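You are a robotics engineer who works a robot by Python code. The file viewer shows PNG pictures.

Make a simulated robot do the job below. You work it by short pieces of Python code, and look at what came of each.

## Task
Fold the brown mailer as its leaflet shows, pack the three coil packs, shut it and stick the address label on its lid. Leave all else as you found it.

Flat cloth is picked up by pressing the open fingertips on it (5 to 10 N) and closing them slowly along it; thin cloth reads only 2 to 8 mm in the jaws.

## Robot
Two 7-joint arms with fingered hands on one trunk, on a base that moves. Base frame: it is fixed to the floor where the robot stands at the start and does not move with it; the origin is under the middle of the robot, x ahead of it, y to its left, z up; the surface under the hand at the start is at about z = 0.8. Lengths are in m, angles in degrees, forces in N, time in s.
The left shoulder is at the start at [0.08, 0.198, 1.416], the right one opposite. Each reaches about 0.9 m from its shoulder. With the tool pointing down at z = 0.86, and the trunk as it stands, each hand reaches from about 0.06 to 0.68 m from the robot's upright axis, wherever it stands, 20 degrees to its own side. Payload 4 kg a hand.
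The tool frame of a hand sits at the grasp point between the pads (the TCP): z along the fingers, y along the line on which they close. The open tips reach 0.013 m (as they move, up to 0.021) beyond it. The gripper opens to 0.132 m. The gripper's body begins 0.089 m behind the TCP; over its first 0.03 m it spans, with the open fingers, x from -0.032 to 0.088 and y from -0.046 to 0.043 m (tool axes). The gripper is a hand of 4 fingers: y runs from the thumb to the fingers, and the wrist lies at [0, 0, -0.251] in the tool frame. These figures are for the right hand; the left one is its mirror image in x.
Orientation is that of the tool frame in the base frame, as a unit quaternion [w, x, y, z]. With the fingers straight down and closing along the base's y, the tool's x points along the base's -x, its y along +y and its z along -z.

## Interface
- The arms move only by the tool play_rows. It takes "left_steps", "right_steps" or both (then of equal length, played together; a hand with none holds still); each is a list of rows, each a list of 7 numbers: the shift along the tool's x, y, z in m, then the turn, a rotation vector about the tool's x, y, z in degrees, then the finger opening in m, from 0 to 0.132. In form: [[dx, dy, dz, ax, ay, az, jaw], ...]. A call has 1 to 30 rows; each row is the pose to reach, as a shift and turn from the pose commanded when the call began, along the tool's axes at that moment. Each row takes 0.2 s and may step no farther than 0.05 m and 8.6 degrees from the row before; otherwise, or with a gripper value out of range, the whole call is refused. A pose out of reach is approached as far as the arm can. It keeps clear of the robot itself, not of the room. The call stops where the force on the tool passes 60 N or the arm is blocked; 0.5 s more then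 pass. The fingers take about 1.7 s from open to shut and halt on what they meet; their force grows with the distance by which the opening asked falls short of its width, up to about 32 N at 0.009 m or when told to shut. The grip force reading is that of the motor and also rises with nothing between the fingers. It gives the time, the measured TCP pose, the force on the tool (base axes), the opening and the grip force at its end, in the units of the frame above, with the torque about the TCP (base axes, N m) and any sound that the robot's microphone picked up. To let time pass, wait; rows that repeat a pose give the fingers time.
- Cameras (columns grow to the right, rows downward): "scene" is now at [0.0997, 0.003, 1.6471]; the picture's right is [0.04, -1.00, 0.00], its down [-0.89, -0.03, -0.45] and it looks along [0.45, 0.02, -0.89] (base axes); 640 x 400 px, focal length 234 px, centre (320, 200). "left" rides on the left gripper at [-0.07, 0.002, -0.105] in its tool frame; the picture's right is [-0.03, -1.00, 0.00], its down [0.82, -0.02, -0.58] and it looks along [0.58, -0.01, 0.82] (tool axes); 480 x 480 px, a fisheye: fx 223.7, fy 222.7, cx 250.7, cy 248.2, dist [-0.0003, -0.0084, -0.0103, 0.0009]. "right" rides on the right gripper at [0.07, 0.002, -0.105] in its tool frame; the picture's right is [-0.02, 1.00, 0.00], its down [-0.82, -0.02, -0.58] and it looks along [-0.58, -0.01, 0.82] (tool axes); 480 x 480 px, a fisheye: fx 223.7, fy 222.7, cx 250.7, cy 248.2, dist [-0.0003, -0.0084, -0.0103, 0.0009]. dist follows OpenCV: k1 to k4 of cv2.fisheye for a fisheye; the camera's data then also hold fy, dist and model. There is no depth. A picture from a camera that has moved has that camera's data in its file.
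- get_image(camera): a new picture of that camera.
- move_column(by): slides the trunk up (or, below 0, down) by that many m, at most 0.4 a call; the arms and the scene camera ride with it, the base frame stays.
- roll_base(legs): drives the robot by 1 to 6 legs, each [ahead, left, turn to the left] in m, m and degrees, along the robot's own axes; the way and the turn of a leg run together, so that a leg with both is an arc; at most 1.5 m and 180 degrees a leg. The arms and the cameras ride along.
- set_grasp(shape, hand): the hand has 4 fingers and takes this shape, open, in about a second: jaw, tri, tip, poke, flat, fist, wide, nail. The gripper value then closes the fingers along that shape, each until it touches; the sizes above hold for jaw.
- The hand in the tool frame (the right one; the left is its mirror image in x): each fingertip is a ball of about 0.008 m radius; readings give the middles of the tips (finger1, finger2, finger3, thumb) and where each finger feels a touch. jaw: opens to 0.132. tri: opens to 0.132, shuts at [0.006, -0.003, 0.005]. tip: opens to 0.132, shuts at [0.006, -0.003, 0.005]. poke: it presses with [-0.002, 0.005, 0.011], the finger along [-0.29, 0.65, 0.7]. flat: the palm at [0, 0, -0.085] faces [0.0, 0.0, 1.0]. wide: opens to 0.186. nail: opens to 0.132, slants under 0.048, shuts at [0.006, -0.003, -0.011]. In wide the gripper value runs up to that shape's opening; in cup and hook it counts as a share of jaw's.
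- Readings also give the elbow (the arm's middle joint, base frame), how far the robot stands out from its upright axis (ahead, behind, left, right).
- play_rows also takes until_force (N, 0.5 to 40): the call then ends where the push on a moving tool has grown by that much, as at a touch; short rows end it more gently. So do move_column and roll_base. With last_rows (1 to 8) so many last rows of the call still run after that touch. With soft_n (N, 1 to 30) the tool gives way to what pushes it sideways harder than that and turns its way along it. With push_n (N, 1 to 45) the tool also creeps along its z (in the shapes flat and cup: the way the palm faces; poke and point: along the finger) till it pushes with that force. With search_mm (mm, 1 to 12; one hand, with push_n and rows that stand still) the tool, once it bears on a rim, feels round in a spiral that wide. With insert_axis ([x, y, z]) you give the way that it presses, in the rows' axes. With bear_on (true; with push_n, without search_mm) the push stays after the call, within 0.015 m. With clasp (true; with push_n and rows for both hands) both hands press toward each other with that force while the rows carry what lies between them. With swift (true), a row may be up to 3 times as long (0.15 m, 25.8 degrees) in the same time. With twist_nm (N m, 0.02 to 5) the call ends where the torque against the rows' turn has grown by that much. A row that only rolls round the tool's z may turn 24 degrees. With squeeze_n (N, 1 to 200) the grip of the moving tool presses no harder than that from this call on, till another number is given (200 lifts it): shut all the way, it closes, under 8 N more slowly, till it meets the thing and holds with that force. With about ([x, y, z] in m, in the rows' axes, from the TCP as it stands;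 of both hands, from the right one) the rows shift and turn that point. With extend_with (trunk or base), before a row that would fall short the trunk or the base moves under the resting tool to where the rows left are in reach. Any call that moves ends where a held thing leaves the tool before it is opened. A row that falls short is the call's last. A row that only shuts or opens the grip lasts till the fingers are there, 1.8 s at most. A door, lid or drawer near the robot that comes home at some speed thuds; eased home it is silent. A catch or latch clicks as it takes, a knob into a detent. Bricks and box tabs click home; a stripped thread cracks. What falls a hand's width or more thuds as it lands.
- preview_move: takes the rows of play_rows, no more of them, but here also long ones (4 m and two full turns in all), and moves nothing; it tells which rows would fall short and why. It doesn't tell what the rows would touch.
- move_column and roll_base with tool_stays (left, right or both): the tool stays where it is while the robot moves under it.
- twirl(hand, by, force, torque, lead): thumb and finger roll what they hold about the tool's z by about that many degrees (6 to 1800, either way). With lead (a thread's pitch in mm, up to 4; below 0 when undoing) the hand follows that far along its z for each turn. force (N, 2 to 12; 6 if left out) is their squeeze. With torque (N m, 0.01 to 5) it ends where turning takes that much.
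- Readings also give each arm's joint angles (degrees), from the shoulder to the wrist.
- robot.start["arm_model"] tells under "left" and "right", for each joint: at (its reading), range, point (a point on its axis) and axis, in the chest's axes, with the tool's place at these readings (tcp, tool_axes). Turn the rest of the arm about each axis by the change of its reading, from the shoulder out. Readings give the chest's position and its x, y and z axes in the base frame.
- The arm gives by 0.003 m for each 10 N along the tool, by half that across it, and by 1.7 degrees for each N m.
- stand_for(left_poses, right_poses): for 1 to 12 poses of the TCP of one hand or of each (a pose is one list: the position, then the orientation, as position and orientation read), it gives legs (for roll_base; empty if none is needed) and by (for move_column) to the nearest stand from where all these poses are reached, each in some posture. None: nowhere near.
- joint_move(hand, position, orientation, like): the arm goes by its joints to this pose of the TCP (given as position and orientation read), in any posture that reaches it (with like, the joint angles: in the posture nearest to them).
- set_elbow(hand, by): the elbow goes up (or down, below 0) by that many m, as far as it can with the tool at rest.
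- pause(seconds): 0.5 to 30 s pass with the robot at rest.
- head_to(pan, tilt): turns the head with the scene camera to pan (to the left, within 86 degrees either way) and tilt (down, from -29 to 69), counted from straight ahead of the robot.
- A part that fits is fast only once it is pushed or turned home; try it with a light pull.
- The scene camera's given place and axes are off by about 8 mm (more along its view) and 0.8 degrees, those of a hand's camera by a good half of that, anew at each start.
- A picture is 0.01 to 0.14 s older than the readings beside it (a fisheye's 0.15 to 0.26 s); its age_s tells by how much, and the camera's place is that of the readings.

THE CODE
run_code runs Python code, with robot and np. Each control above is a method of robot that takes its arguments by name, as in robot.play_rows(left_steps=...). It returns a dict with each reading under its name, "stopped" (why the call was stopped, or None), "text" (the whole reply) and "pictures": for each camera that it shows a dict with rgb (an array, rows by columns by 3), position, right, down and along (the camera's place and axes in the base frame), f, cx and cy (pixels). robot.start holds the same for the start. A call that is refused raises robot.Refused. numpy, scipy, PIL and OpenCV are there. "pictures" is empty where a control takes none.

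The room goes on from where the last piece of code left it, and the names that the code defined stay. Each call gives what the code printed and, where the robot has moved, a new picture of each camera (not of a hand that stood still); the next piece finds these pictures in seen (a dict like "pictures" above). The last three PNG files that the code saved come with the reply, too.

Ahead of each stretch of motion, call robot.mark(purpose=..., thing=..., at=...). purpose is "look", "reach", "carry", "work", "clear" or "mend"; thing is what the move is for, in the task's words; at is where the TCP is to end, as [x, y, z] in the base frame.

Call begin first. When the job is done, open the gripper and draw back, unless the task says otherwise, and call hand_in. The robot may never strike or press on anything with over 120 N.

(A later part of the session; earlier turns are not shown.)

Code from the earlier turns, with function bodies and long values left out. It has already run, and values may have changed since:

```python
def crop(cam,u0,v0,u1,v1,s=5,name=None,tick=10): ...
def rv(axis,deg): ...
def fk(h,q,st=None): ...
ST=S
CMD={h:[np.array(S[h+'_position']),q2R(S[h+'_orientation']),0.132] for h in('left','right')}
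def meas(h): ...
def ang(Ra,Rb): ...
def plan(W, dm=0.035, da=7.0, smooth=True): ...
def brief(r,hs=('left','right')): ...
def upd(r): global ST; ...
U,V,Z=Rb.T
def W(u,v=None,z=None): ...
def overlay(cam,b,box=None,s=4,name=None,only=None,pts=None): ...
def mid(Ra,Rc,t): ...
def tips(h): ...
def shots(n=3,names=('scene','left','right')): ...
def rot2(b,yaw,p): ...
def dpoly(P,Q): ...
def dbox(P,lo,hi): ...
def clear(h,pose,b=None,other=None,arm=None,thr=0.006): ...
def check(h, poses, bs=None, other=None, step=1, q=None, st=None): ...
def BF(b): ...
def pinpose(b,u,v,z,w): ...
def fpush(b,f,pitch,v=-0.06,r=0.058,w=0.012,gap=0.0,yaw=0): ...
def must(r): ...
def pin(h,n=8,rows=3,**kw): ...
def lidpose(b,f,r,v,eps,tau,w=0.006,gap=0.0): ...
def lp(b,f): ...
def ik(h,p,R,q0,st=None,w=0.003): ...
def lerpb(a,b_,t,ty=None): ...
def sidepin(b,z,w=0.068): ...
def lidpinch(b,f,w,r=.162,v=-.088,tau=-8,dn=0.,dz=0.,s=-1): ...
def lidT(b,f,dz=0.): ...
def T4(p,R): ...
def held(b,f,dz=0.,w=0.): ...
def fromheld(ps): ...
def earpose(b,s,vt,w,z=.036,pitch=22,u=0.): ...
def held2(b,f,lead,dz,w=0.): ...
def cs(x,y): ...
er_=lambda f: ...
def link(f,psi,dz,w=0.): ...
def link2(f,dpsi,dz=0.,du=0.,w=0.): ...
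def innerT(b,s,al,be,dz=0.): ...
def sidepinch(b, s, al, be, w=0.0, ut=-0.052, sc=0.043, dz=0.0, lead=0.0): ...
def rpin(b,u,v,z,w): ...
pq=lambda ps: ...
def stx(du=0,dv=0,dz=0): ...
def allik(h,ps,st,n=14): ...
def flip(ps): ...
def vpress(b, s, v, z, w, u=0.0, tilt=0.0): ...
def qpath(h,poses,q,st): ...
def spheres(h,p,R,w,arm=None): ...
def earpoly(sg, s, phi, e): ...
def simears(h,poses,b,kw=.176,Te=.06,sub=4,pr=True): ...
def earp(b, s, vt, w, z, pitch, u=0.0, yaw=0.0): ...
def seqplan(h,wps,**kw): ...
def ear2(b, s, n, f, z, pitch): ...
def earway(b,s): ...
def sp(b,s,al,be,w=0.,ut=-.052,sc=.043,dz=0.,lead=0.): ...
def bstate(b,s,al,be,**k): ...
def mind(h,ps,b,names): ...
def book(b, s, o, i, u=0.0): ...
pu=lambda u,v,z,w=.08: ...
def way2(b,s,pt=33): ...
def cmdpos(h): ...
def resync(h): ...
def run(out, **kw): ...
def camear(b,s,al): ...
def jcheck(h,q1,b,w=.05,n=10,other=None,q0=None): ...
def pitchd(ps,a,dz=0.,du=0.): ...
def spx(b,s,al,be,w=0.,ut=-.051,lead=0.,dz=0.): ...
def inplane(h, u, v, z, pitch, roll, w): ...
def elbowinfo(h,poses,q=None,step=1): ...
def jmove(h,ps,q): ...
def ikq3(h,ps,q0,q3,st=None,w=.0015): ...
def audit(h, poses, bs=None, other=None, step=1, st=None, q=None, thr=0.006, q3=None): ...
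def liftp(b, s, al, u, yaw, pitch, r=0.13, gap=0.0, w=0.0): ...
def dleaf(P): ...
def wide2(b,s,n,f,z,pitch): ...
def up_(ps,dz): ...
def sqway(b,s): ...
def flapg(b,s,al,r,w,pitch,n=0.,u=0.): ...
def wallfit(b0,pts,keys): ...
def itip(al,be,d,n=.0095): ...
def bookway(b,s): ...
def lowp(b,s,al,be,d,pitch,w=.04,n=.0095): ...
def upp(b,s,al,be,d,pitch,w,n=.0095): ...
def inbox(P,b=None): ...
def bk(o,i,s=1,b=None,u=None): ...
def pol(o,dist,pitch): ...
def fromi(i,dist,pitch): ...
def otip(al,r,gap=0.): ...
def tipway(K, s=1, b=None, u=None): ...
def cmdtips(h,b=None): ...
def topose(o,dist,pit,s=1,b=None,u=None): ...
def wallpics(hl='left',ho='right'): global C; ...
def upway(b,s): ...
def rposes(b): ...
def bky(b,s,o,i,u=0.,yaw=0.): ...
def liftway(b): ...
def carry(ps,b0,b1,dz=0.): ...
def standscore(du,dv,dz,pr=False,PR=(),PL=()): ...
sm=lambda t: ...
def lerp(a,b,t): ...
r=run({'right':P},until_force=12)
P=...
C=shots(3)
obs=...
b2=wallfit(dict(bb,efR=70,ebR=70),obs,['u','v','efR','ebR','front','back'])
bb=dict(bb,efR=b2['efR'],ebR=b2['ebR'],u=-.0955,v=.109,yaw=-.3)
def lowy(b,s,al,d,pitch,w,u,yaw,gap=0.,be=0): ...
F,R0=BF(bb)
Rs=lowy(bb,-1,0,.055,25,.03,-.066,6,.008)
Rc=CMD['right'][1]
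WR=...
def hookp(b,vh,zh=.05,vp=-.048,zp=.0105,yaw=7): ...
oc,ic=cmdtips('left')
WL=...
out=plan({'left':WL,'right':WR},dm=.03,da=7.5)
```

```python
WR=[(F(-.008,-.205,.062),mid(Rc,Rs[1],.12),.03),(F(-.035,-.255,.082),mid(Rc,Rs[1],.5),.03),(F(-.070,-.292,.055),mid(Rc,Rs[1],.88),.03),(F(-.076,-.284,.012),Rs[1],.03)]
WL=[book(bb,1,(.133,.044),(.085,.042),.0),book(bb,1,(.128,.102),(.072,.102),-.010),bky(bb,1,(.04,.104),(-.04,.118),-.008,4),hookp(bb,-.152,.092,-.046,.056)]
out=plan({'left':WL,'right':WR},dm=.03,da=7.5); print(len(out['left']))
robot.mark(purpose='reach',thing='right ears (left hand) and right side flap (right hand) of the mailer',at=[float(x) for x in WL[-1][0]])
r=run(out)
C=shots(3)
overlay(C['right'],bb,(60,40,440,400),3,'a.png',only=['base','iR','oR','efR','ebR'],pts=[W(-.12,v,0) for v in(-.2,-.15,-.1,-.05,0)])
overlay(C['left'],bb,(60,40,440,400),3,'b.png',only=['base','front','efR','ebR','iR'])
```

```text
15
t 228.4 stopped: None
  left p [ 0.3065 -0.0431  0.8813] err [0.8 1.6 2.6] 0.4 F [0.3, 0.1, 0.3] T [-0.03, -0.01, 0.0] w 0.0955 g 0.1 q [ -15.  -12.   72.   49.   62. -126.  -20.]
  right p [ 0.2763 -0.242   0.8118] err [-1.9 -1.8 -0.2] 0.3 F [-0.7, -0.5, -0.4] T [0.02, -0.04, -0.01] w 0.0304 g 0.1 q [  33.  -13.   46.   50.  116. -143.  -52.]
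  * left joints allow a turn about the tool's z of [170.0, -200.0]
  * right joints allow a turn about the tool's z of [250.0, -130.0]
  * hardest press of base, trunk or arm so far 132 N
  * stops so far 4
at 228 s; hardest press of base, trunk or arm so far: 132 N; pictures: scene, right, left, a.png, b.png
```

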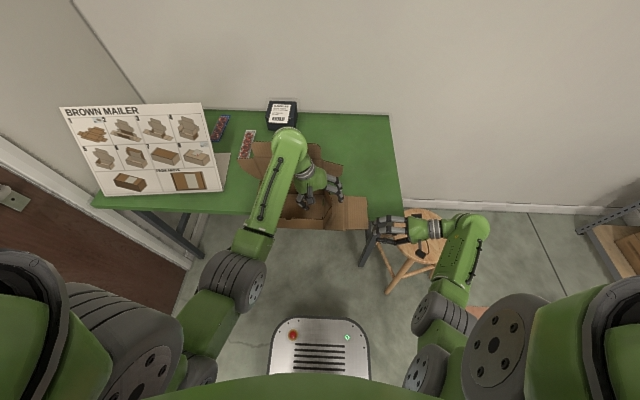

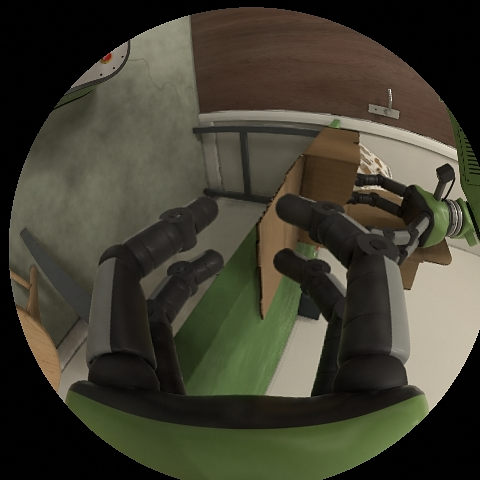

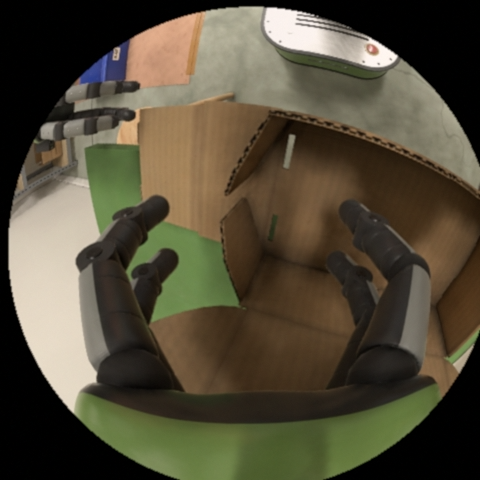

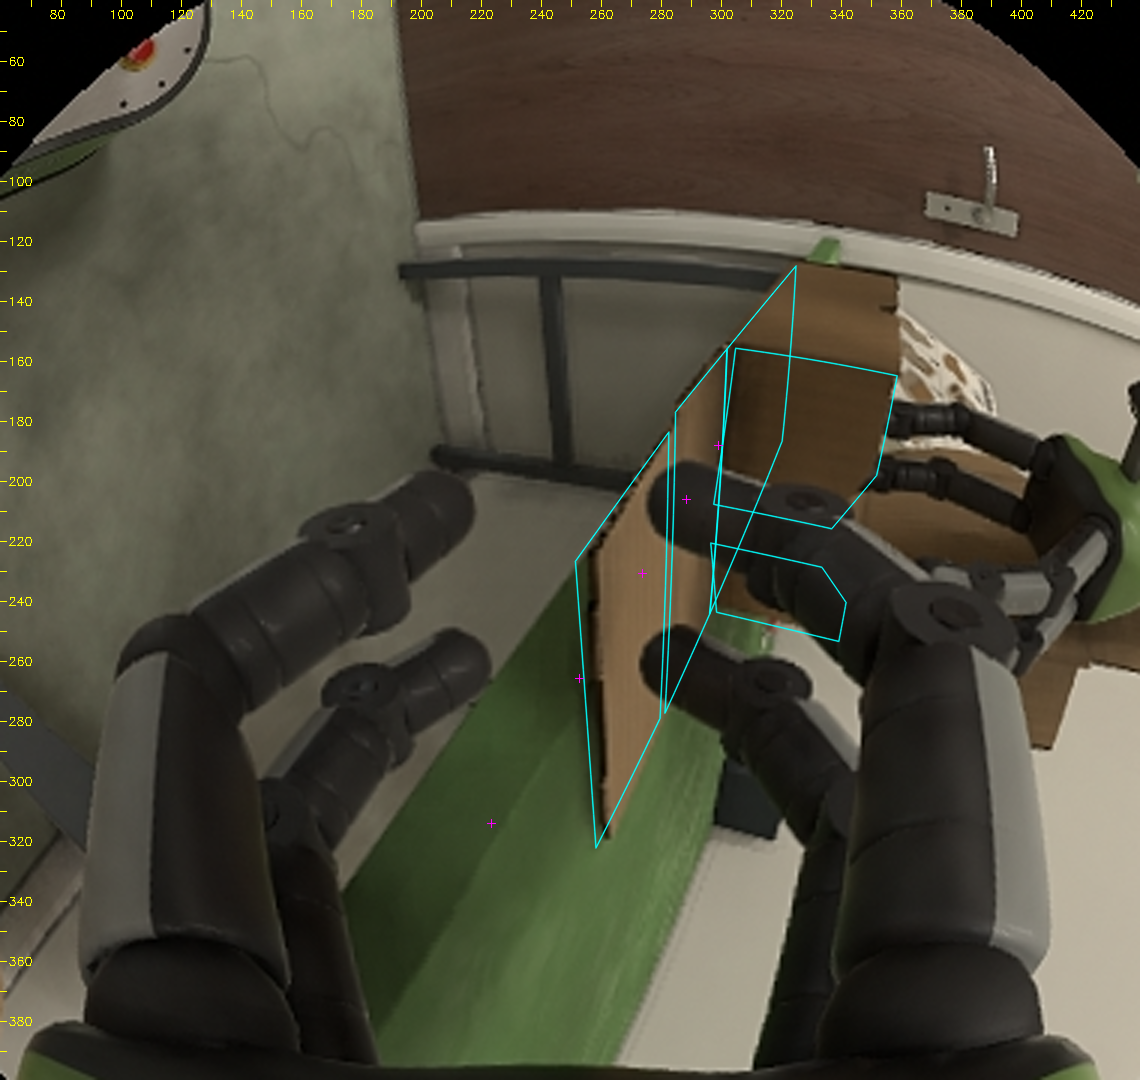

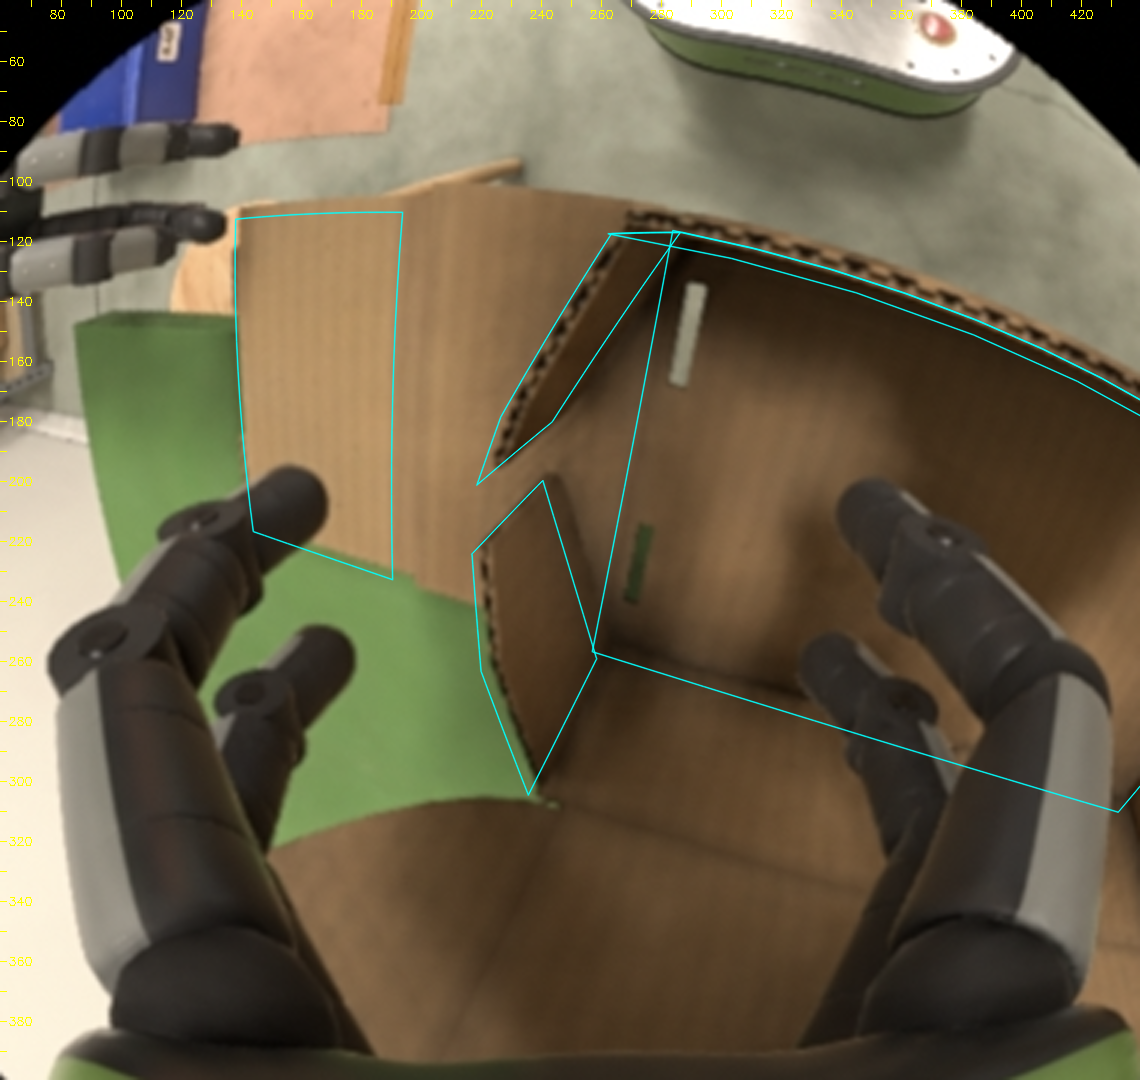

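```python
bb=dict(bb,u=-.097,v=.111,yaw=-.3)
Rs=lowy(bb,-1,0,.055,25,.03,-.064,6,.007)
WL=[hookp(bb,-.151,.068,-.047,.031),hookp(bb,-.149,.054,-.048,.016),hookp(bb,-.147,.050,-.048,.0105),hookp(bb,-.146,.048,-.048,.0075)]
WL=[(p,R,.092) for p,R,w in WL]
WR=[lerp(tuple(CMD['right']),Rs,t) for t in(.35,.7,.92,1)]
audit('left',WL,bb,other=WR,thr=.006); audit('right',WR[-1:],bb,thr=.012)
r=run({'left':WL+WL[-1:],'right':WR+WR[-1:]},until_force=9)
print(inbox(tips('left')).round(4),inbox(tips('right')).round(4))
```

```text
0 l [-0.102  0.011  0.054]  [ -14  -14   72   46   59 -119  -26] []
1 l [-0.102  0.012  0.04 ]  [ -14  -15   72   44   57 -115  -29] ['base/tip 4']
2 l [-0.102  0.013  0.035]  [ -13  -15   72   44   58 -113  -31] ['table/tip 2', 'base/tip -1', 'ebR/dist 5']
3 l [-0.102  0.013  0.032]  [ -12  -16   72   43   58 -112  -32] ['table/tip -1', 'base/tip -4', 'ebR/dist 4']
lowest q2 -16
0 r [-0.162 -0.128  0.008]  [  25  -21   70   25  103 -124  -70] ['iR/tip 7']
lowest q2 -21
t 231.2 stopped: None
  left p [ 0.3039 -0.039   0.8364] err [0.2 1.7 4. ] 0.7 F [-2.4, -0.4, 6.0] T [0.28, 0.13, 0.08] w 0.0888 g 0.0 q [ -13.  -13.   65.   51.   60. -117.  -28.]
  right p [ 0.2759 -0.1935  0.8078] err [-2.3 -1.7 -0.7] 0.3 F [0.0, -0.4, 0.1] T [0.0, -0.01, 0.0] w 0.0304 g 0.1 q [  26.  -15.   44.   55.  111. -132.  -56.]
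  * left_touch [None, None, [0.0191, -0.056, 0.0138], [-0.017, -0.0586, 0.0126]]
  * left joints allow a turn about the tool's z of [150.0, -210.0]
  * right joints allow a turn about the tool's z of [250.0, -120.0]
  * hardest press of base, trunk or arm so far 132 N
  * stops so far 4
[[-0.0146 -0.1505  0.052 ]
 [ 0.0221 -0.1447  0.0523]
 [ 0.0073 -0.0476  0.0116]
 [-0.0277 -0.05    0.0122]] [[-0.0824 -0.2242  0.0262]
 [-0.0468 -0.2281  0.0265]
 [-0.0489 -0.247  -0.015 ]
 [-0.0848 -0.2429 -0.0151]]
at 231 s; hardest press of base, trunk or arm so far: 132 N; pictures: scene, right, left
```

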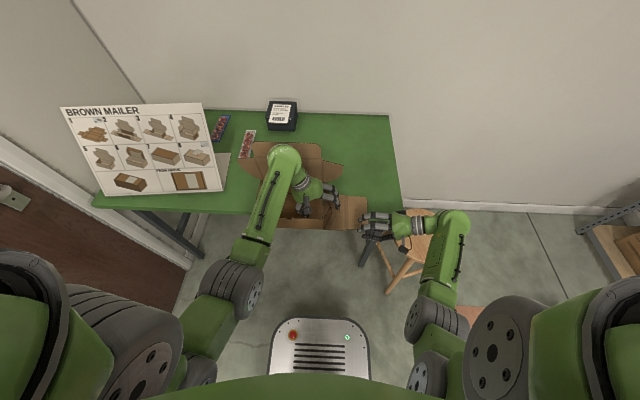

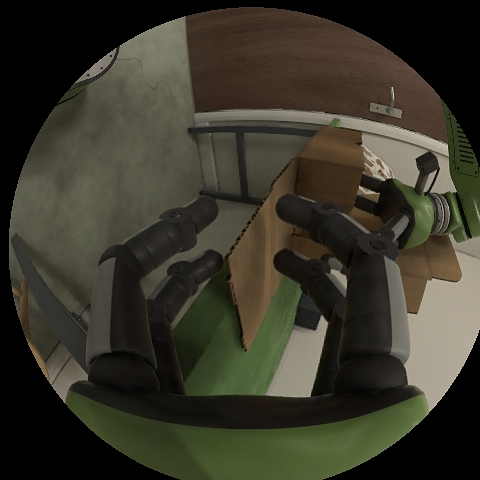

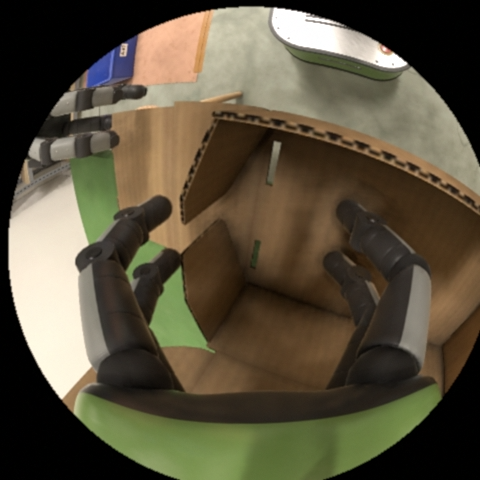

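```python
def hook2(b,vh,zh,yaw,vp=-.0485,zp=.0072,up_u=-.0095):
    p,R,w=book(b,1,(vp,zp),(vh,zh),up_u); F,R0=BF(b); c=F(up_u,vp,zp); Y=rv([0,0,1],yaw); return (c+Y@(p-c),Y@R,w)
HL=[hook2(bb,vh,zh,y) for vh,zh,y in[(-.140,.047,6),(-.131,.047,6),(-.122,.047,6.5),(-.113,.047,7),(-.105,.047,7)]]
print([round(p[2],3) for p in HL], inbox(CMD['left'][0]), inbox(HL[0][0]))
LR=[lowy(bb,-1,al,d,pit,.03,-.064,y) for al,d,pit,y in[(0,.055,25,6),(10,.055,26,6),(22,.055,28,6),(34,.055,31,5),(46,.054,34,4),(58,.054,37,3),(69,.053,40,2),(79,.053,42,2)]]
b2=dict(bb,efR=104,ebR=104)
audit('left',HL[-1:],dict(b2,oR=79),other=LR[-1],thr=.012)
audit('right',LR,[dict(b2,oR=a) for a in(0,10,22,34,46,58,69,79)],other=HL[-1],thr=.01)
robot.mark(purpose='work',thing='right ears of the mailer, held in',at=[float(x) for x in HL[-1][0]])
r=run({'left':HL+HL[-1:]},until_force=12)
print(inbox(tips('left')).round(4))
C=shots(2)
overlay(C['left'],b2,(100,80,400,380),3,'b.png',only=['base','front','efR','ebR'])
```

```text
[0.084, 0.076, 0.068, 0.06, 0.053] [-0.0041 -0.0977  0.0324] [-0.0049 -0.092   0.0317]
0 l [-0.104  0.037  0.031]  [  -3  -20   70   46   70 -110  -43] ['table/tip -1', 'base/tip -4', 'efR/dist -1', 'ebR/dist -4', 'oR/tip 4', 'sR/dist 8', 'iR/mid 11']
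lowest q2 -20
0 r [-0.162 -0.128  0.015]  [  25  -22   70   28  104 -125  -67] ['iR/tip 0']
1 r [-0.162 -0.127  0.039]  [  25  -25   70   36  107 -129  -60] ['iR/tip -0']
2 r [-0.161 -0.12   0.066]  [  24  -27   70   46  109 -132  -51] ['iR/tip 0']
3 r [-0.161 -0.108  0.092]  [  21  -29   70   55  110 -135  -42] ['iR/tip 0']
4 r [-0.161 -0.09   0.113]  [  17  -29   70   62  109 -136  -35] ['iR/tip 0']
5 r [-0.161 -0.068  0.132]  [  12  -29   70   67  107 -137  -29] ['iR/tip 0']
6 r [-0.161 -0.045  0.143]  [   7  -28   70   70  105 -137  -24] ['iR/tip 0']
7 r [-0.161 -0.022  0.151]  [   2  -28   70   72  101 -135  -21] ['iR/tip 0']
lowest q2 -29
t 232.9 stopped: None
  left p [ 0.2963 -0.0178  0.8343] err [0.3 0.1 3.1] 0.2 F [-0.2, -1.5, 3.1] T [0.01, 0.03, 0.04] w 0.0502 g 0.0 q [  -3.  -17.   63.   54.   72. -114.  -40.]
  * left_touch [None, None, [0.0181, -0.0373, 0.012], [-0.0171, -0.0353, 0.0143]]
  * left joints allow a turn about the tool's z of [140.0, -230.0]
  * hardest press of base, trunk or arm so far 132 N
  * stops so far 4
[[-0.0206 -0.1069  0.0501]
 [ 0.0153 -0.1032  0.0498]
 [ 0.0086 -0.0476  0.0115]
 [-0.0279 -0.0528  0.0124]]
at 233 s; hardest press of base, trunk or arm so far: 132 N; pictures: scene, left, b.png
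```

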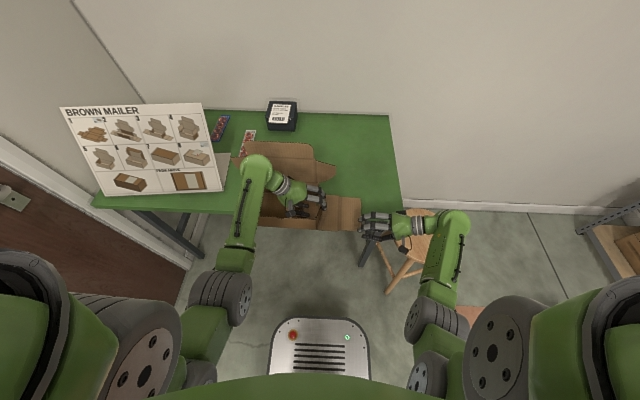

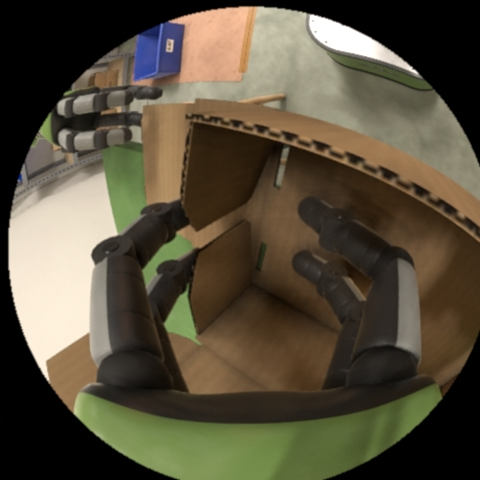

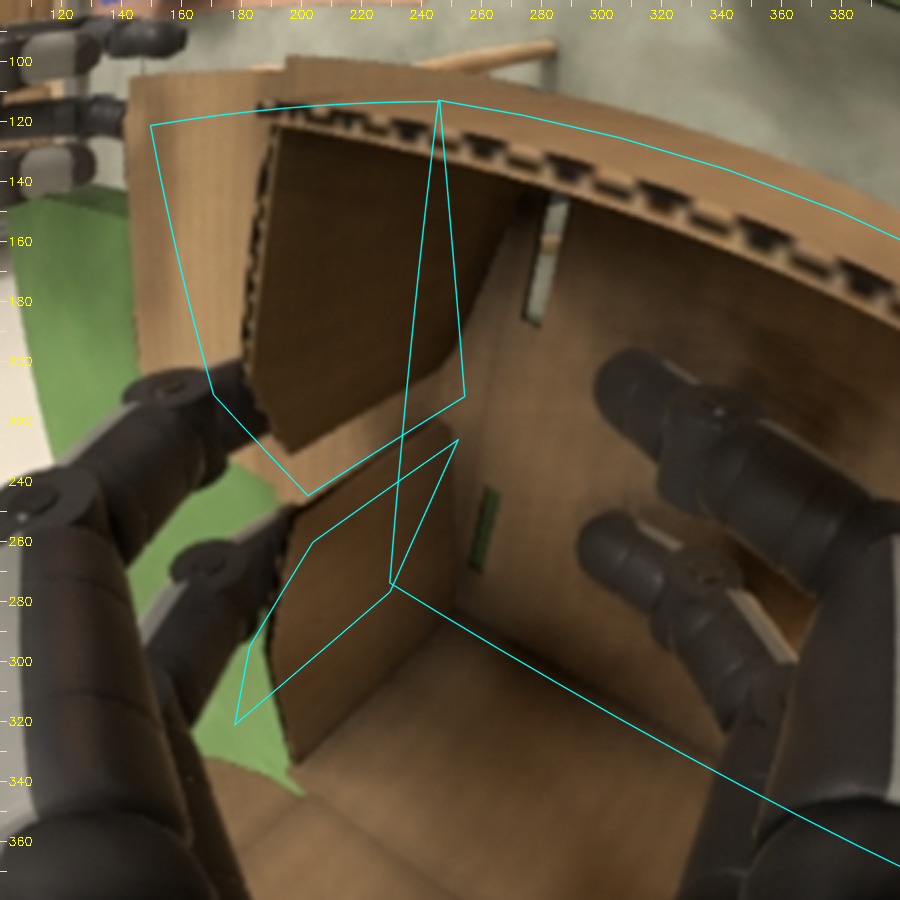

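```python
obs=[('left','front',1,186,114),('left','efR',2,196,230),('left','efR',1,250,200),('left','ebR',2,196,249),('left','ebR',1,247,219),('left','ebR',4,198,334),('left','slotR1',0,265.5,243),('left','slotR1',1,260,271),('left','slotR0',1,279.5,188),('left','iR',1,142.5,106),('left','oR',1,195,98),('left','base',1,251,283)]
b2=wallfit(bb,obs,['u','v','yaw','z','tilt','efR','ebR','oR'])
overlay(C['left'],b2,(100,80,400,380),3,'b.png',only=['base','front','efR','ebR','iR','oR'])
overlay(C['right'],b2,(140,100,440,380),3,'a.png',only=['base','front','efR','ebR','iR','oR'])
overlay(C['scene'],b2,(230,120,400,240),6,'c.png',only=['base','front','lid','tuck','iR','oR'])
print(inbox(tips('left'),b2).round(4),inbox(tips('right'),b2).round(4))
```

```text
[ 0.5 -1.1 -1.6  2.4 -2.   2.   1.2 -1.2  0.1 -3.1  1.   0.5  1.4  0.4  0.5 -0.3 -0.3  1.3  0.1 -1.  -0.4  1.5 -1.  -1.6] {'u': -0.0994, 'v': 0.1348, 'yaw': -1.4491, 'z': 0.001, 'tilt': 0.2109, 'efR': 77.4104, 'ebR': 78.2219, 'oR': 0.4675}
[[-0.0154 -0.131   0.0501]
 [ 0.0204 -0.1266  0.0498]
 [ 0.0126 -0.0711  0.0115]
 [-0.0238 -0.077   0.0124]] [[-0.0748 -0.2497  0.0262]
 [-0.039  -0.253   0.0265]
 [-0.0408 -0.2718 -0.015 ]
 [-0.0767 -0.2685 -0.0151]]
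at 233 s; hardest press of base, trunk or arm so far: 132 N; pictures: b.png, a.png, c.png
```

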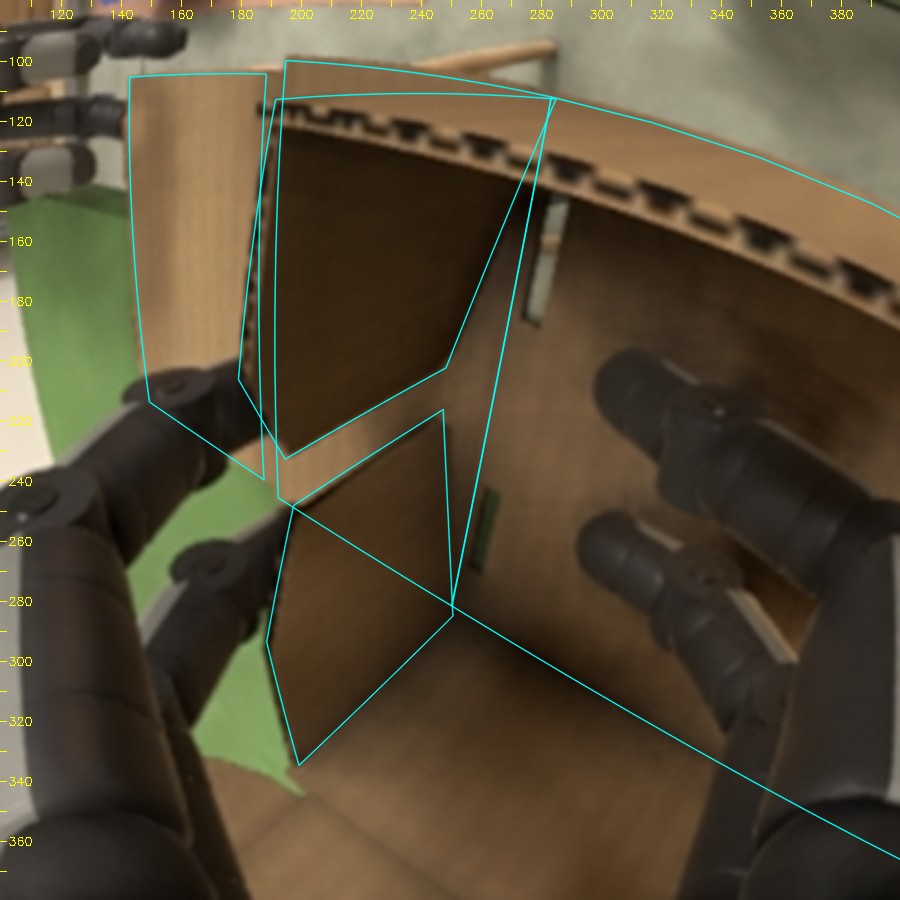

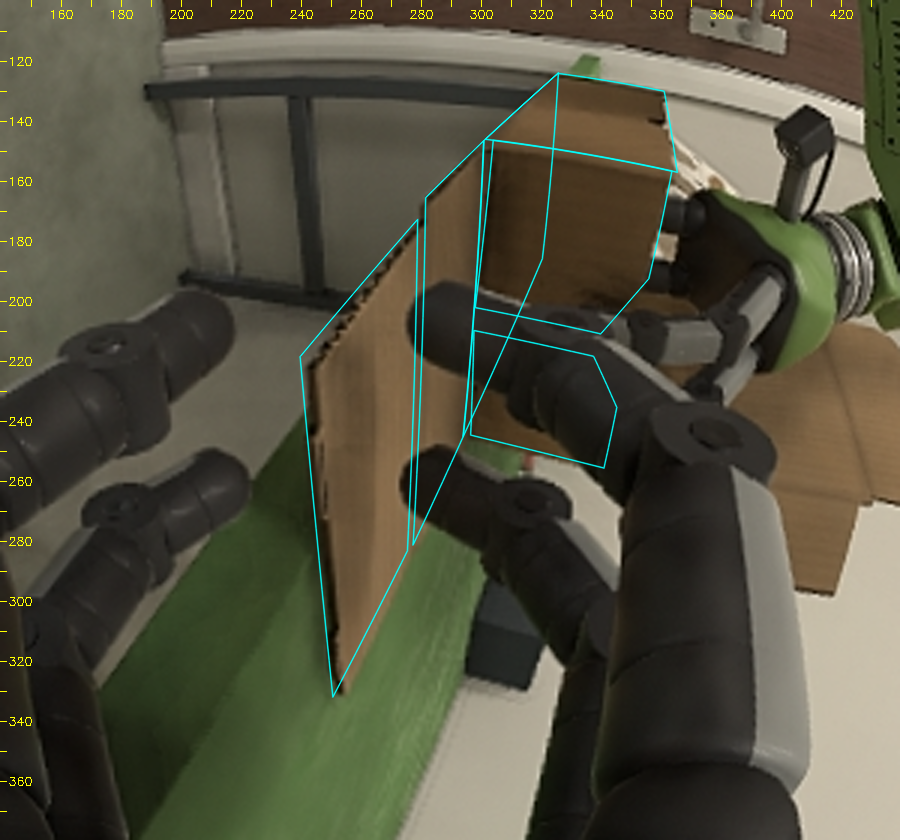

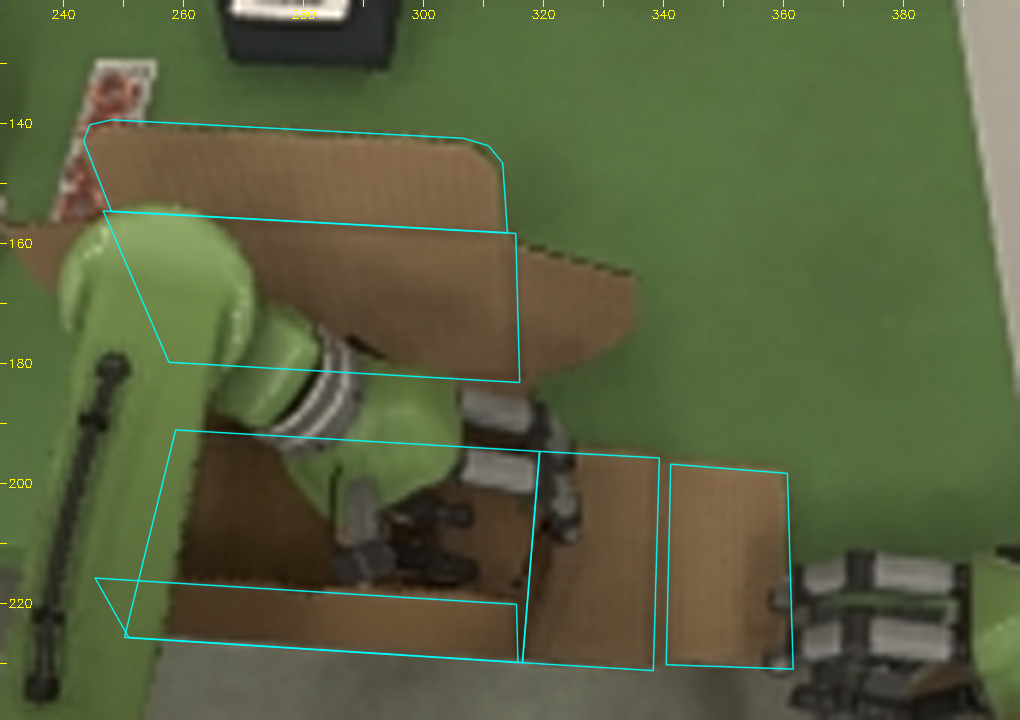

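```python
bb=dict(bb,u=-.0985,v=.1345,yaw=-1.3,efR=77,ebR=78)
p,R,w=CMD['left']; Tm=inbox([p+R@[0,-(w/2+.008),.005],p+R@[0,(w/2+.008),.005]]); print(Tm.round(4))
vp,upn=Tm[0,1],Tm[0,0]
HL=[hook2(bb,vh,zh,8,vp,zp,upn) for vh,zh,zp in[(Tm[1,1],.0445,.0045),(Tm[1,1],.0435,.0035),(-.1245,.041,.003),(-.119,.039,.003),(-.1135,.038,.003),(-.108,.037,.003)]]
HL[0]=(HL[0][0],HL[0][1],w); HL[1]=(HL[1][0],HL[1][1],w)
print([round(p[2],4) for p in HL],[round(ang(a[1],b[1]),1) for a,b in zip([CMD['left']]+HL,HL)])
Rs=lowy(bb,-1,0,.055,25,.03,-.064,6,.005)
audit('left',[(p+Z*.006,R,w) for p,R,w in HL[1::2]],dict(bb,efR=97,ebR=97),other=Rs,thr=.014); audit('right',[Rs],bb,thr=.012)
```

```text
[[-0.0066 -0.0721  0.0072]
 [ 0.0012 -0.1281  0.047 ]]
[0.0531, 0.0531, 0.0487, 0.0431, 0.0382, 0.0334] [np.float64(0.4), np.float64(0.0), np.float64(0.4), np.float64(1.6), np.float64(2.7), np.float64(3.2)]
0 l [-0.104  0.038  0.034]  [  -2  -19   70   46   71 -110  -43] ['table/tip 1', 'base/tip -2', 'ebR/dist 11']
1 l [-0.104  0.042  0.031]  [  -1  -20   70   45   72 -109  -46] ['table/tip 1', 'base/tip -2', 'efR/mid 6', 'ebR/dist 2']
2 l [-0.105  0.048  0.03 ]  [   3  -20   70   42   78 -108  -51] ['table/dist 0', 'base/dist -3', 'efR/dist -5', 'ebR/dist -9']
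lowest q2 -20
0 r [-0.167 -0.103  0.01 ]  [  22  -26   70   32  103 -120  -69] ['iR/tip 5']
lowest q2 -26
at 233 s; hardest press of base, trunk or arm so far: 132 N; pictures: none, as the robot has not moved
```

```python
PL_=HL[:5]+[HL[4]]
PR_=[lerp(tuple(CMD['right']),Rs,t) for t in(.1,.3,.6,.85,1,1)]
r=run({'left':PL_,'right':PR_})
print(inbox(tips('left')).round(4),inbox(tips('right')).round(4))
C=shots(2)
overlay(C['left'],dict(bb,efR=98,ebR=98),(100,80,400,380),3,'b.png',only=['base','front','efR','ebR','iR'])
```

```text
!! stopped in row 6 (left hand): the held thing left the tool; the commanded pose is now the measured one
t 234.6 stopped: stopped in row 6 (left hand): the held thing left the tool; the commanded pose is now the measured one
  left p [ 0.2941 -0.012   0.8299] err [ 0.9 -0.7  5.5] 0.0 F [0.3, -2.3, 7.2] T [0.0, 0.05, 0.04] w 0.0363 g 0.1 q [   0.  -17.   61.   54.   75. -112.  -44.]
  right p [ 0.267  -0.1715  0.8099] err [ 0.3 -1.3  0.8] 0.0 F [1.2, -0.3, -0.3] T [0.0, -0.02, 0.05] w 0.0304 g 0.1 q [  23.  -19.   44.   59.  108. -127.  -57.]
  * left_touch [None, None, [0.0168, -0.029, 0.0104], [-0.0204, -0.0237, 0.013]]
  * left joints allow a turn about the tool's z of [140.0, -230.0]
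  * right joints allow a turn about the tool's z of [250.0, -120.0]
  * hardest press of base, trunk or arm so far 132 N
  * stops so far 4
  * stopped in row 6 (left hand) the held thing left the tool; the commanded pose is now the measured one
[[-0.0176 -0.1188  0.0434]
 [ 0.0176 -0.1146  0.0439]
 [ 0.0122 -0.0736  0.0122]
 [-0.024  -0.0791  0.0124]] [[-0.0802 -0.2254  0.0283]
 [-0.0445 -0.2293  0.0286]
 [-0.0468 -0.2482 -0.0129]
 [-0.0827 -0.2441 -0.013 ]]
at 235 s; hardest press of base, trunk or arm so far: 132 N; pictures: scene, right, left, b.png
```

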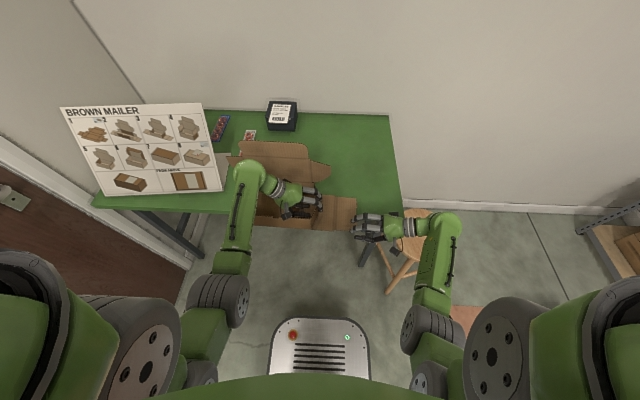

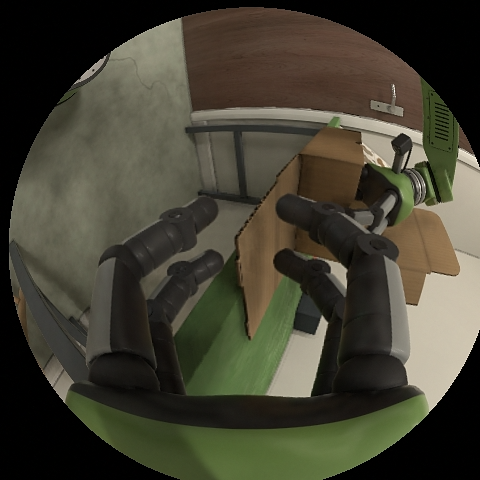

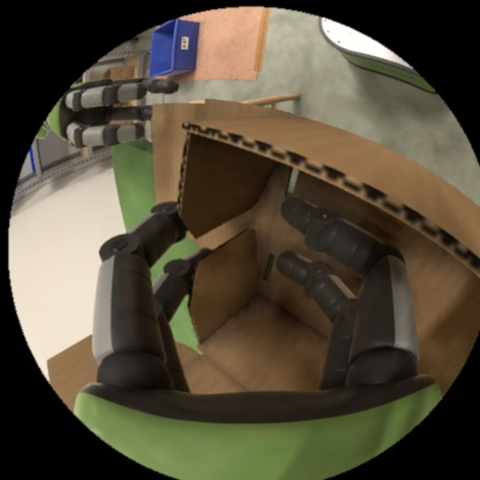

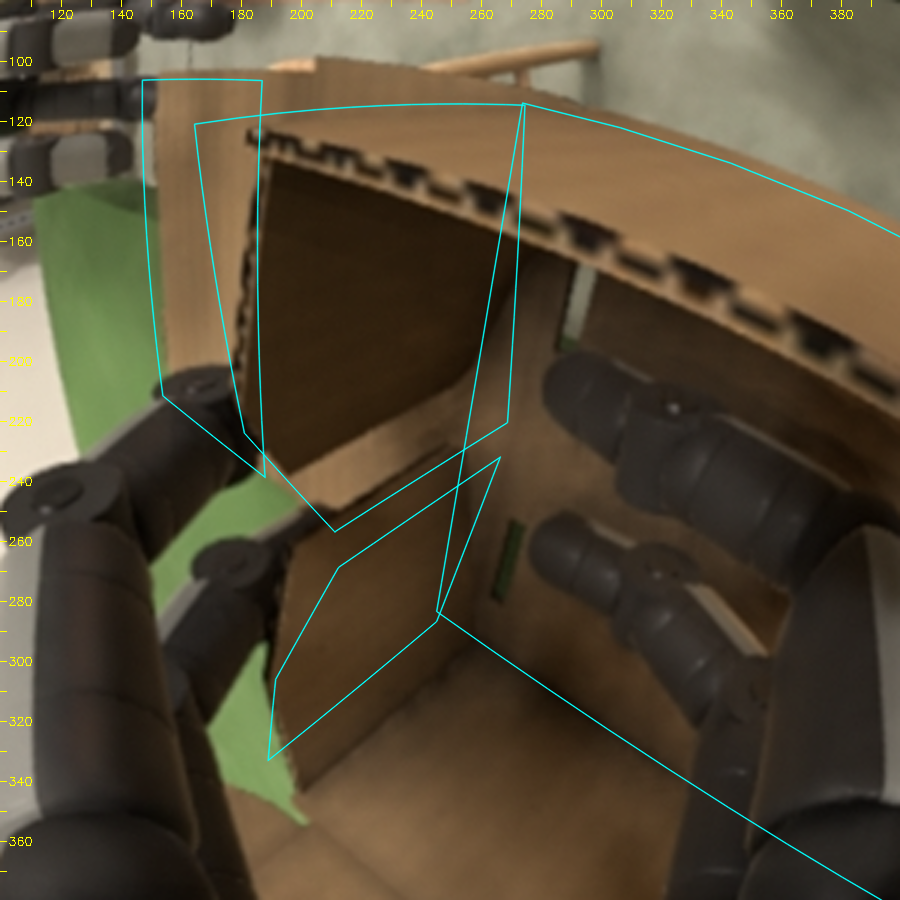

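```python
r=upd(robot.pause(seconds=0.5)); brief(r); C=shots(4)
obs=[('left','front',1,184,123),('left','efR',2,192,239),('left','efR',1,254,207),('left','ebR',1,254,227),('left','ebR',4,200,343),('left','slotR1',0,274,254),('left','slotR1',1,267.5,281),('left','iR',1,152,104),('left','oR',1,205,98.5),('left','base',1,256,296)]
b2=wallfit(bb,obs,['u','v','yaw','z','tilt','efR','ebR','oR'])
overlay(C['left'],b2,(100,80,400,380),3,'b.png',only=['base','front','efR','ebR','iR','oR'],pts=tips('left'))
overlay(C['right'],b2,(220,100,440,300),5,'a.png',only=['base','front','efR','ebR','iR','oR'],pts=tips('left'))
print(inbox(tips('left'),b2).round(4),inbox(tips('right'),b2).round(4))
print(clear('left',(meas('left')[0],meas('left')[1],ST['left_gripper_width']),b2,None,fk('left',ST['left_joint angles'])[2],.015))
```

```text
t 235.1 stopped: None
  left p [ 0.2953 -0.012   0.8305] err [ 2.1 -0.7  6.1] 0.2 F [0.1, -2.4, 12.1] T [0.07, 0.1, 0.0] w 0.0359 g 0.1 q [   0.  -17.   62.   54.   75. -112.  -44.]
  right p [ 0.2669 -0.1715  0.8099] err [ 0.2 -1.3  0.8] 0.0 F [0.0, 0.2, -0.2] T [0.03, -0.01, 0.02] w 0.0304 g 0.0 q [  23.  -19.   44.   59.  108. -126.  -57.]
  * left_mean force [0.75, -3.15, 10.33]
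  * left_touch [None, None, [0.0183, -0.0303, 0.0101], [-0.02, -0.0264, 0.0147]]
  * right_mean force [0.15, -0.03, -0.04]
  * hardest press of base, trunk or arm so far 132 N
  * stops so far 4
[ 0.2 -0.5  0.3  0.4 -1.6  0.8  0.5 -1.3 -0.2  1.6  1.   1.6 -0.4  1.1  0.1 -0.7 -0.4  1.6 -0.  -4.6] {'u': -0.0955, 'v': 0.1495, 'yaw': -2.1513, 'z': 0.0046, 'tilt': -0.2167, 'efR': 73.6295, 'ebR': 77.3376, 'oR': 0.61}
[[-0.0171 -0.1343  0.0441]
 [ 0.0176 -0.1273  0.0436]
 [ 0.0123 -0.088   0.0112]
 [-0.0236 -0.0946  0.0113]] [[-0.0794 -0.2416  0.0283]
 [-0.0436 -0.245   0.0286]
 [-0.0456 -0.2639 -0.0129]
 [-0.0815 -0.2603 -0.013 ]]
['table/tip 2', 'base/tip -4', 'efR/dist -4', 'ebR/dist -6', 'oR/tip 10']
at 235 s; hardest press of base, trunk or arm so far: 132 N; pictures: scene, b.png, a.png
```

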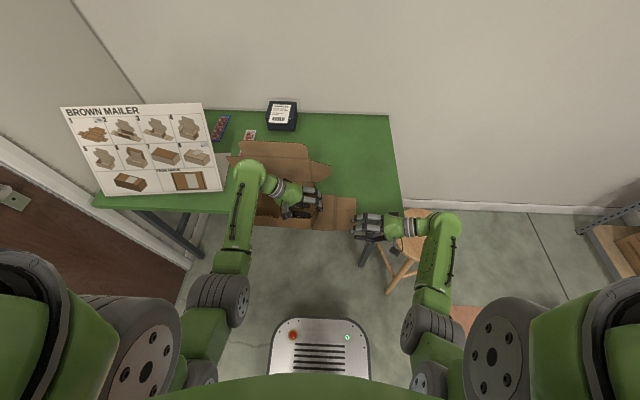

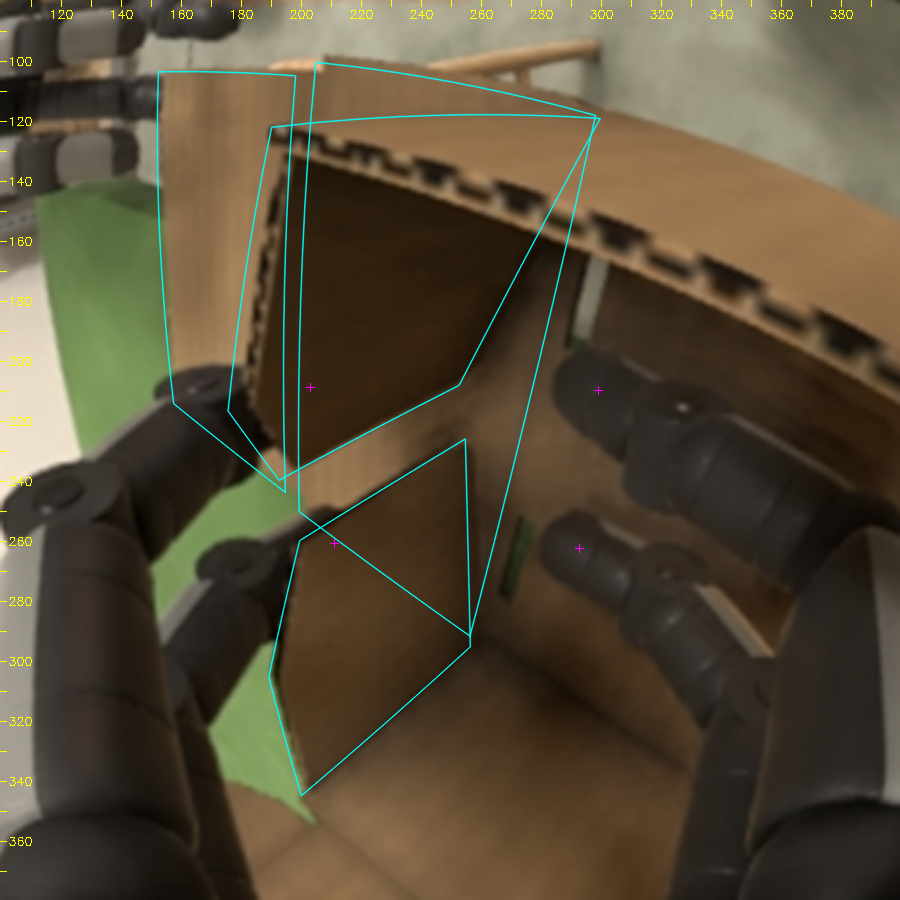

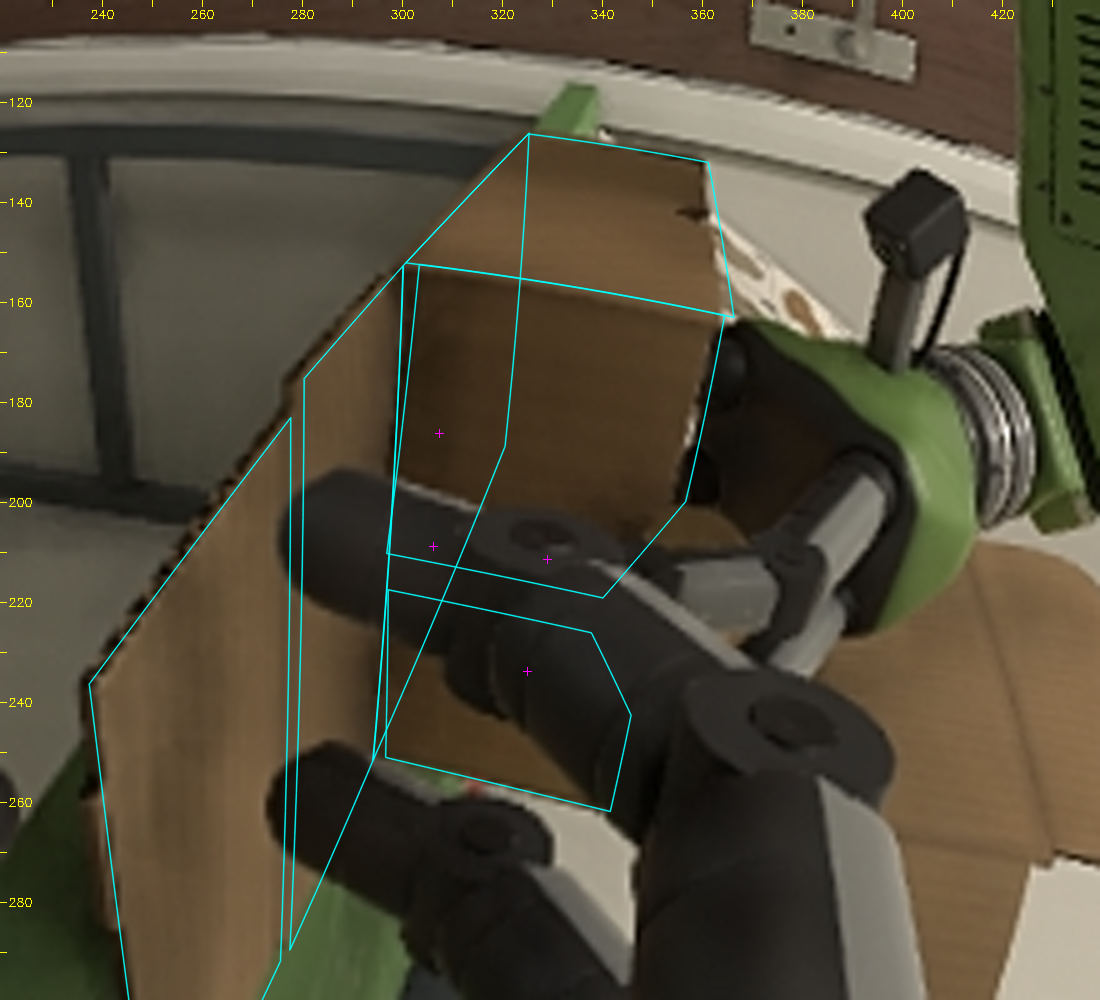

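```python
bb=dict(bb,u=-.097,v=.150,yaw=-2.1,efR=74,ebR=77)
def pinchflap(b,s,al,d,pitch,w,u,yaw,be=0):
    m=itip(al,be,d,0.); o=fromi(m,(w+.016)/2,pitch); p,R,w=book(b,s,o,pol(o,w+.016,pitch),u); F,R0=BF(b); c=F(u+.018,s*m[0],m[1]); Y=rv([0,0,1],s*yaw); return (c+Y@(p-c),Y@R,w)
G=[pinchflap(bb,-1,0.5,d,pit,w,-.065,5) for d,pit,w in[(.058,22,.03),(.052,19,.024),(.051,18,.012),(.051,18,.0)]]
audit('right',G,bb,other=tuple(CMD['left']),thr=.012)
print(inbox(CMD['right'][0]),[inbox(g[0]).round(4) for g in G])
```

```text
0 r [-0.172 -0.099  0.005]  [  23  -26   70   27  105 -119  -72] ['iR/tip 11']
1 r [-0.171 -0.094  0.005]  [  23  -24   70   23  107 -119  -75] ['iR/tip 8']
2 r [-0.171 -0.093  0.005]  [  23  -23   70   21  108 -119  -76] ['iR/tip 3']
3 r [-0.171 -0.093  0.005]  [  23  -23   70   21  108 -119  -76] ['iR/tip -3']
lowest q2 -26
[-0.0615 -0.2563  0.0091] [array([-0.0653, -0.252 ,  0.0051]), array([-0.0653, -0.2461,  0.0048]), array([-0.0653, -0.2452,  0.0047]), array([-0.0653, -0.2452,  0.0047])]
at 235 s; hardest press of base, trunk or arm so far: 132 N; pictures: none, as the robot has not moved
```

```python
robot.mark(purpose='mend',thing='right side flap: hold the mailer while the ears are drawn in',at=[float(x) for x in G[-1][0]])
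r=run({'right':G+[G[-1]]},squeeze_n=10); must(r)
print(inbox(tips('right')).round(4))
pm,Rm=meas('left'); resync('left'); CMD['left'][2]=.036
F,R0=BF(bb); ev=R0[:,1]; eu=R0[:,0]
Y=rv([0,0,1],-2.5)
PL_=[(pm+Z*.002,Rm,.036),(pm+Z*.005+ev*.003,Rm,.036),(pm+Z*.005+ev*.012-eu*.0005,Rm,.036),(pm+Z*.005+ev*.021-eu*.001,Rm,.036),(pm+Z*.002+ev*.024-eu*.001,Rm,.036),(pm-Z*.003+ev*.024-eu*.001,Rm,.036),(pm-Z*.005+ev*.024-eu*.001,Rm,.036)]
audit('left',[PL_[3],(pm+ev*.024,Rm,.036)],dict(bb,efR=100,ebR=100),thr=.01)
robot.mark(purpose='work',thing='right ears of the mailer, held in',at=[float(x) for x in PL_[-1][0]])
r=run({'left':PL_})
print(inbox(tips('left')).round(4),inbox(tips('right')).round(4))
C=shots(2)
overlay(C['left'],dict(bb,efR=100,ebR=100),(100,80,400,380),3,'b.png',only=['base','front','efR','ebR','iR'])
```

```text
t 238.0 stopped: None
  right p [ 0.2604 -0.1602  0.8035] err [-0.3 -0.2 -1.2] 0.3 F [-0.1, -0.4, 0.1] T [0.07, 0.01, -0.02] w 0.0 g 9.9 q [  23.  -16.   40.   54.  113. -126.  -61.]
  * left_mean force [0.77, -5.89, 15.21]
  * left_touch [None, None, [0.0174, -0.0312, 0.0112], [-0.0206, -0.0286, 0.0139]]
  * right_mean force [0.17, 0.3, 0.27]
  * right_touch [None, [-0.018, 0.0022, 0.0054], [-0.0181, -0.0006, 0.0035], None]
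  * right joints allow a turn about the tool's z of [250.0, -120.0]
  * hardest press of base, trunk or arm so far 132 N
  * stops so far 4
[[-0.0832 -0.2363  0.0093]
 [-0.0466 -0.2393  0.0097]
 [-0.0464 -0.2441 -0.0042]
 [-0.0836 -0.2409 -0.0019]]
0 l [-0.103  0.063  0.036]  [   3  -20   70   45   76 -112  -48] ['table/tip 7', 'base/tip 4', 'efR/dist 2', 'ebR/dist -3']
1 l [-0.102  0.066  0.031]  [   3  -19   70   43   75 -111  -49] ['table/tip 2', 'base/tip -1', 'efR/dist -1', 'ebR/dist -7']
lowest q2 -20
!! stopped in row 4 (left hand): the held thing left the tool; the commanded pose is now the measured one
t 239.1 stopped: stopped in row 4 (left hand): the held thing left the tool; the commanded pose is now the measured one
  left p [ 0.2955 -0.0112  0.8353] err [ 0.4 -0.6  0.5] 0.0 F [0.3, -1.5, -0.1] T [0.01, 0.01, 0.04] w 0.0377 g 0.0 q [   0.  -18.   63.   54.   76. -113.  -43.]
  * right_touch [None, [-0.0183, 0.0021, 0.0058], [-0.0179, -0.0006, 0.0038], None]
  * left joints allow a turn about the tool's z of [140.0, -230.0]
  * hardest press of base, trunk or arm so far 132 N
  * stops so far 4
  * stopped in row 4 (left hand) the held thing left the tool; the commanded pose is now the measured one
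[[-0.0154 -0.1341  0.0488]
 [ 0.0202 -0.1283  0.0487]
 [ 0.014  -0.0866  0.0155]
 [-0.0226 -0.0925  0.015 ]] [[-0.0822 -0.2363  0.0103]
 [-0.0457 -0.2393  0.0107]
 [-0.0455 -0.2441 -0.0032]
 [-0.0827 -0.2409 -0.0009]]
at 239 s; hardest press of base, trunk or arm so far: 132 N; pictures: scene, right, left, b.png
```

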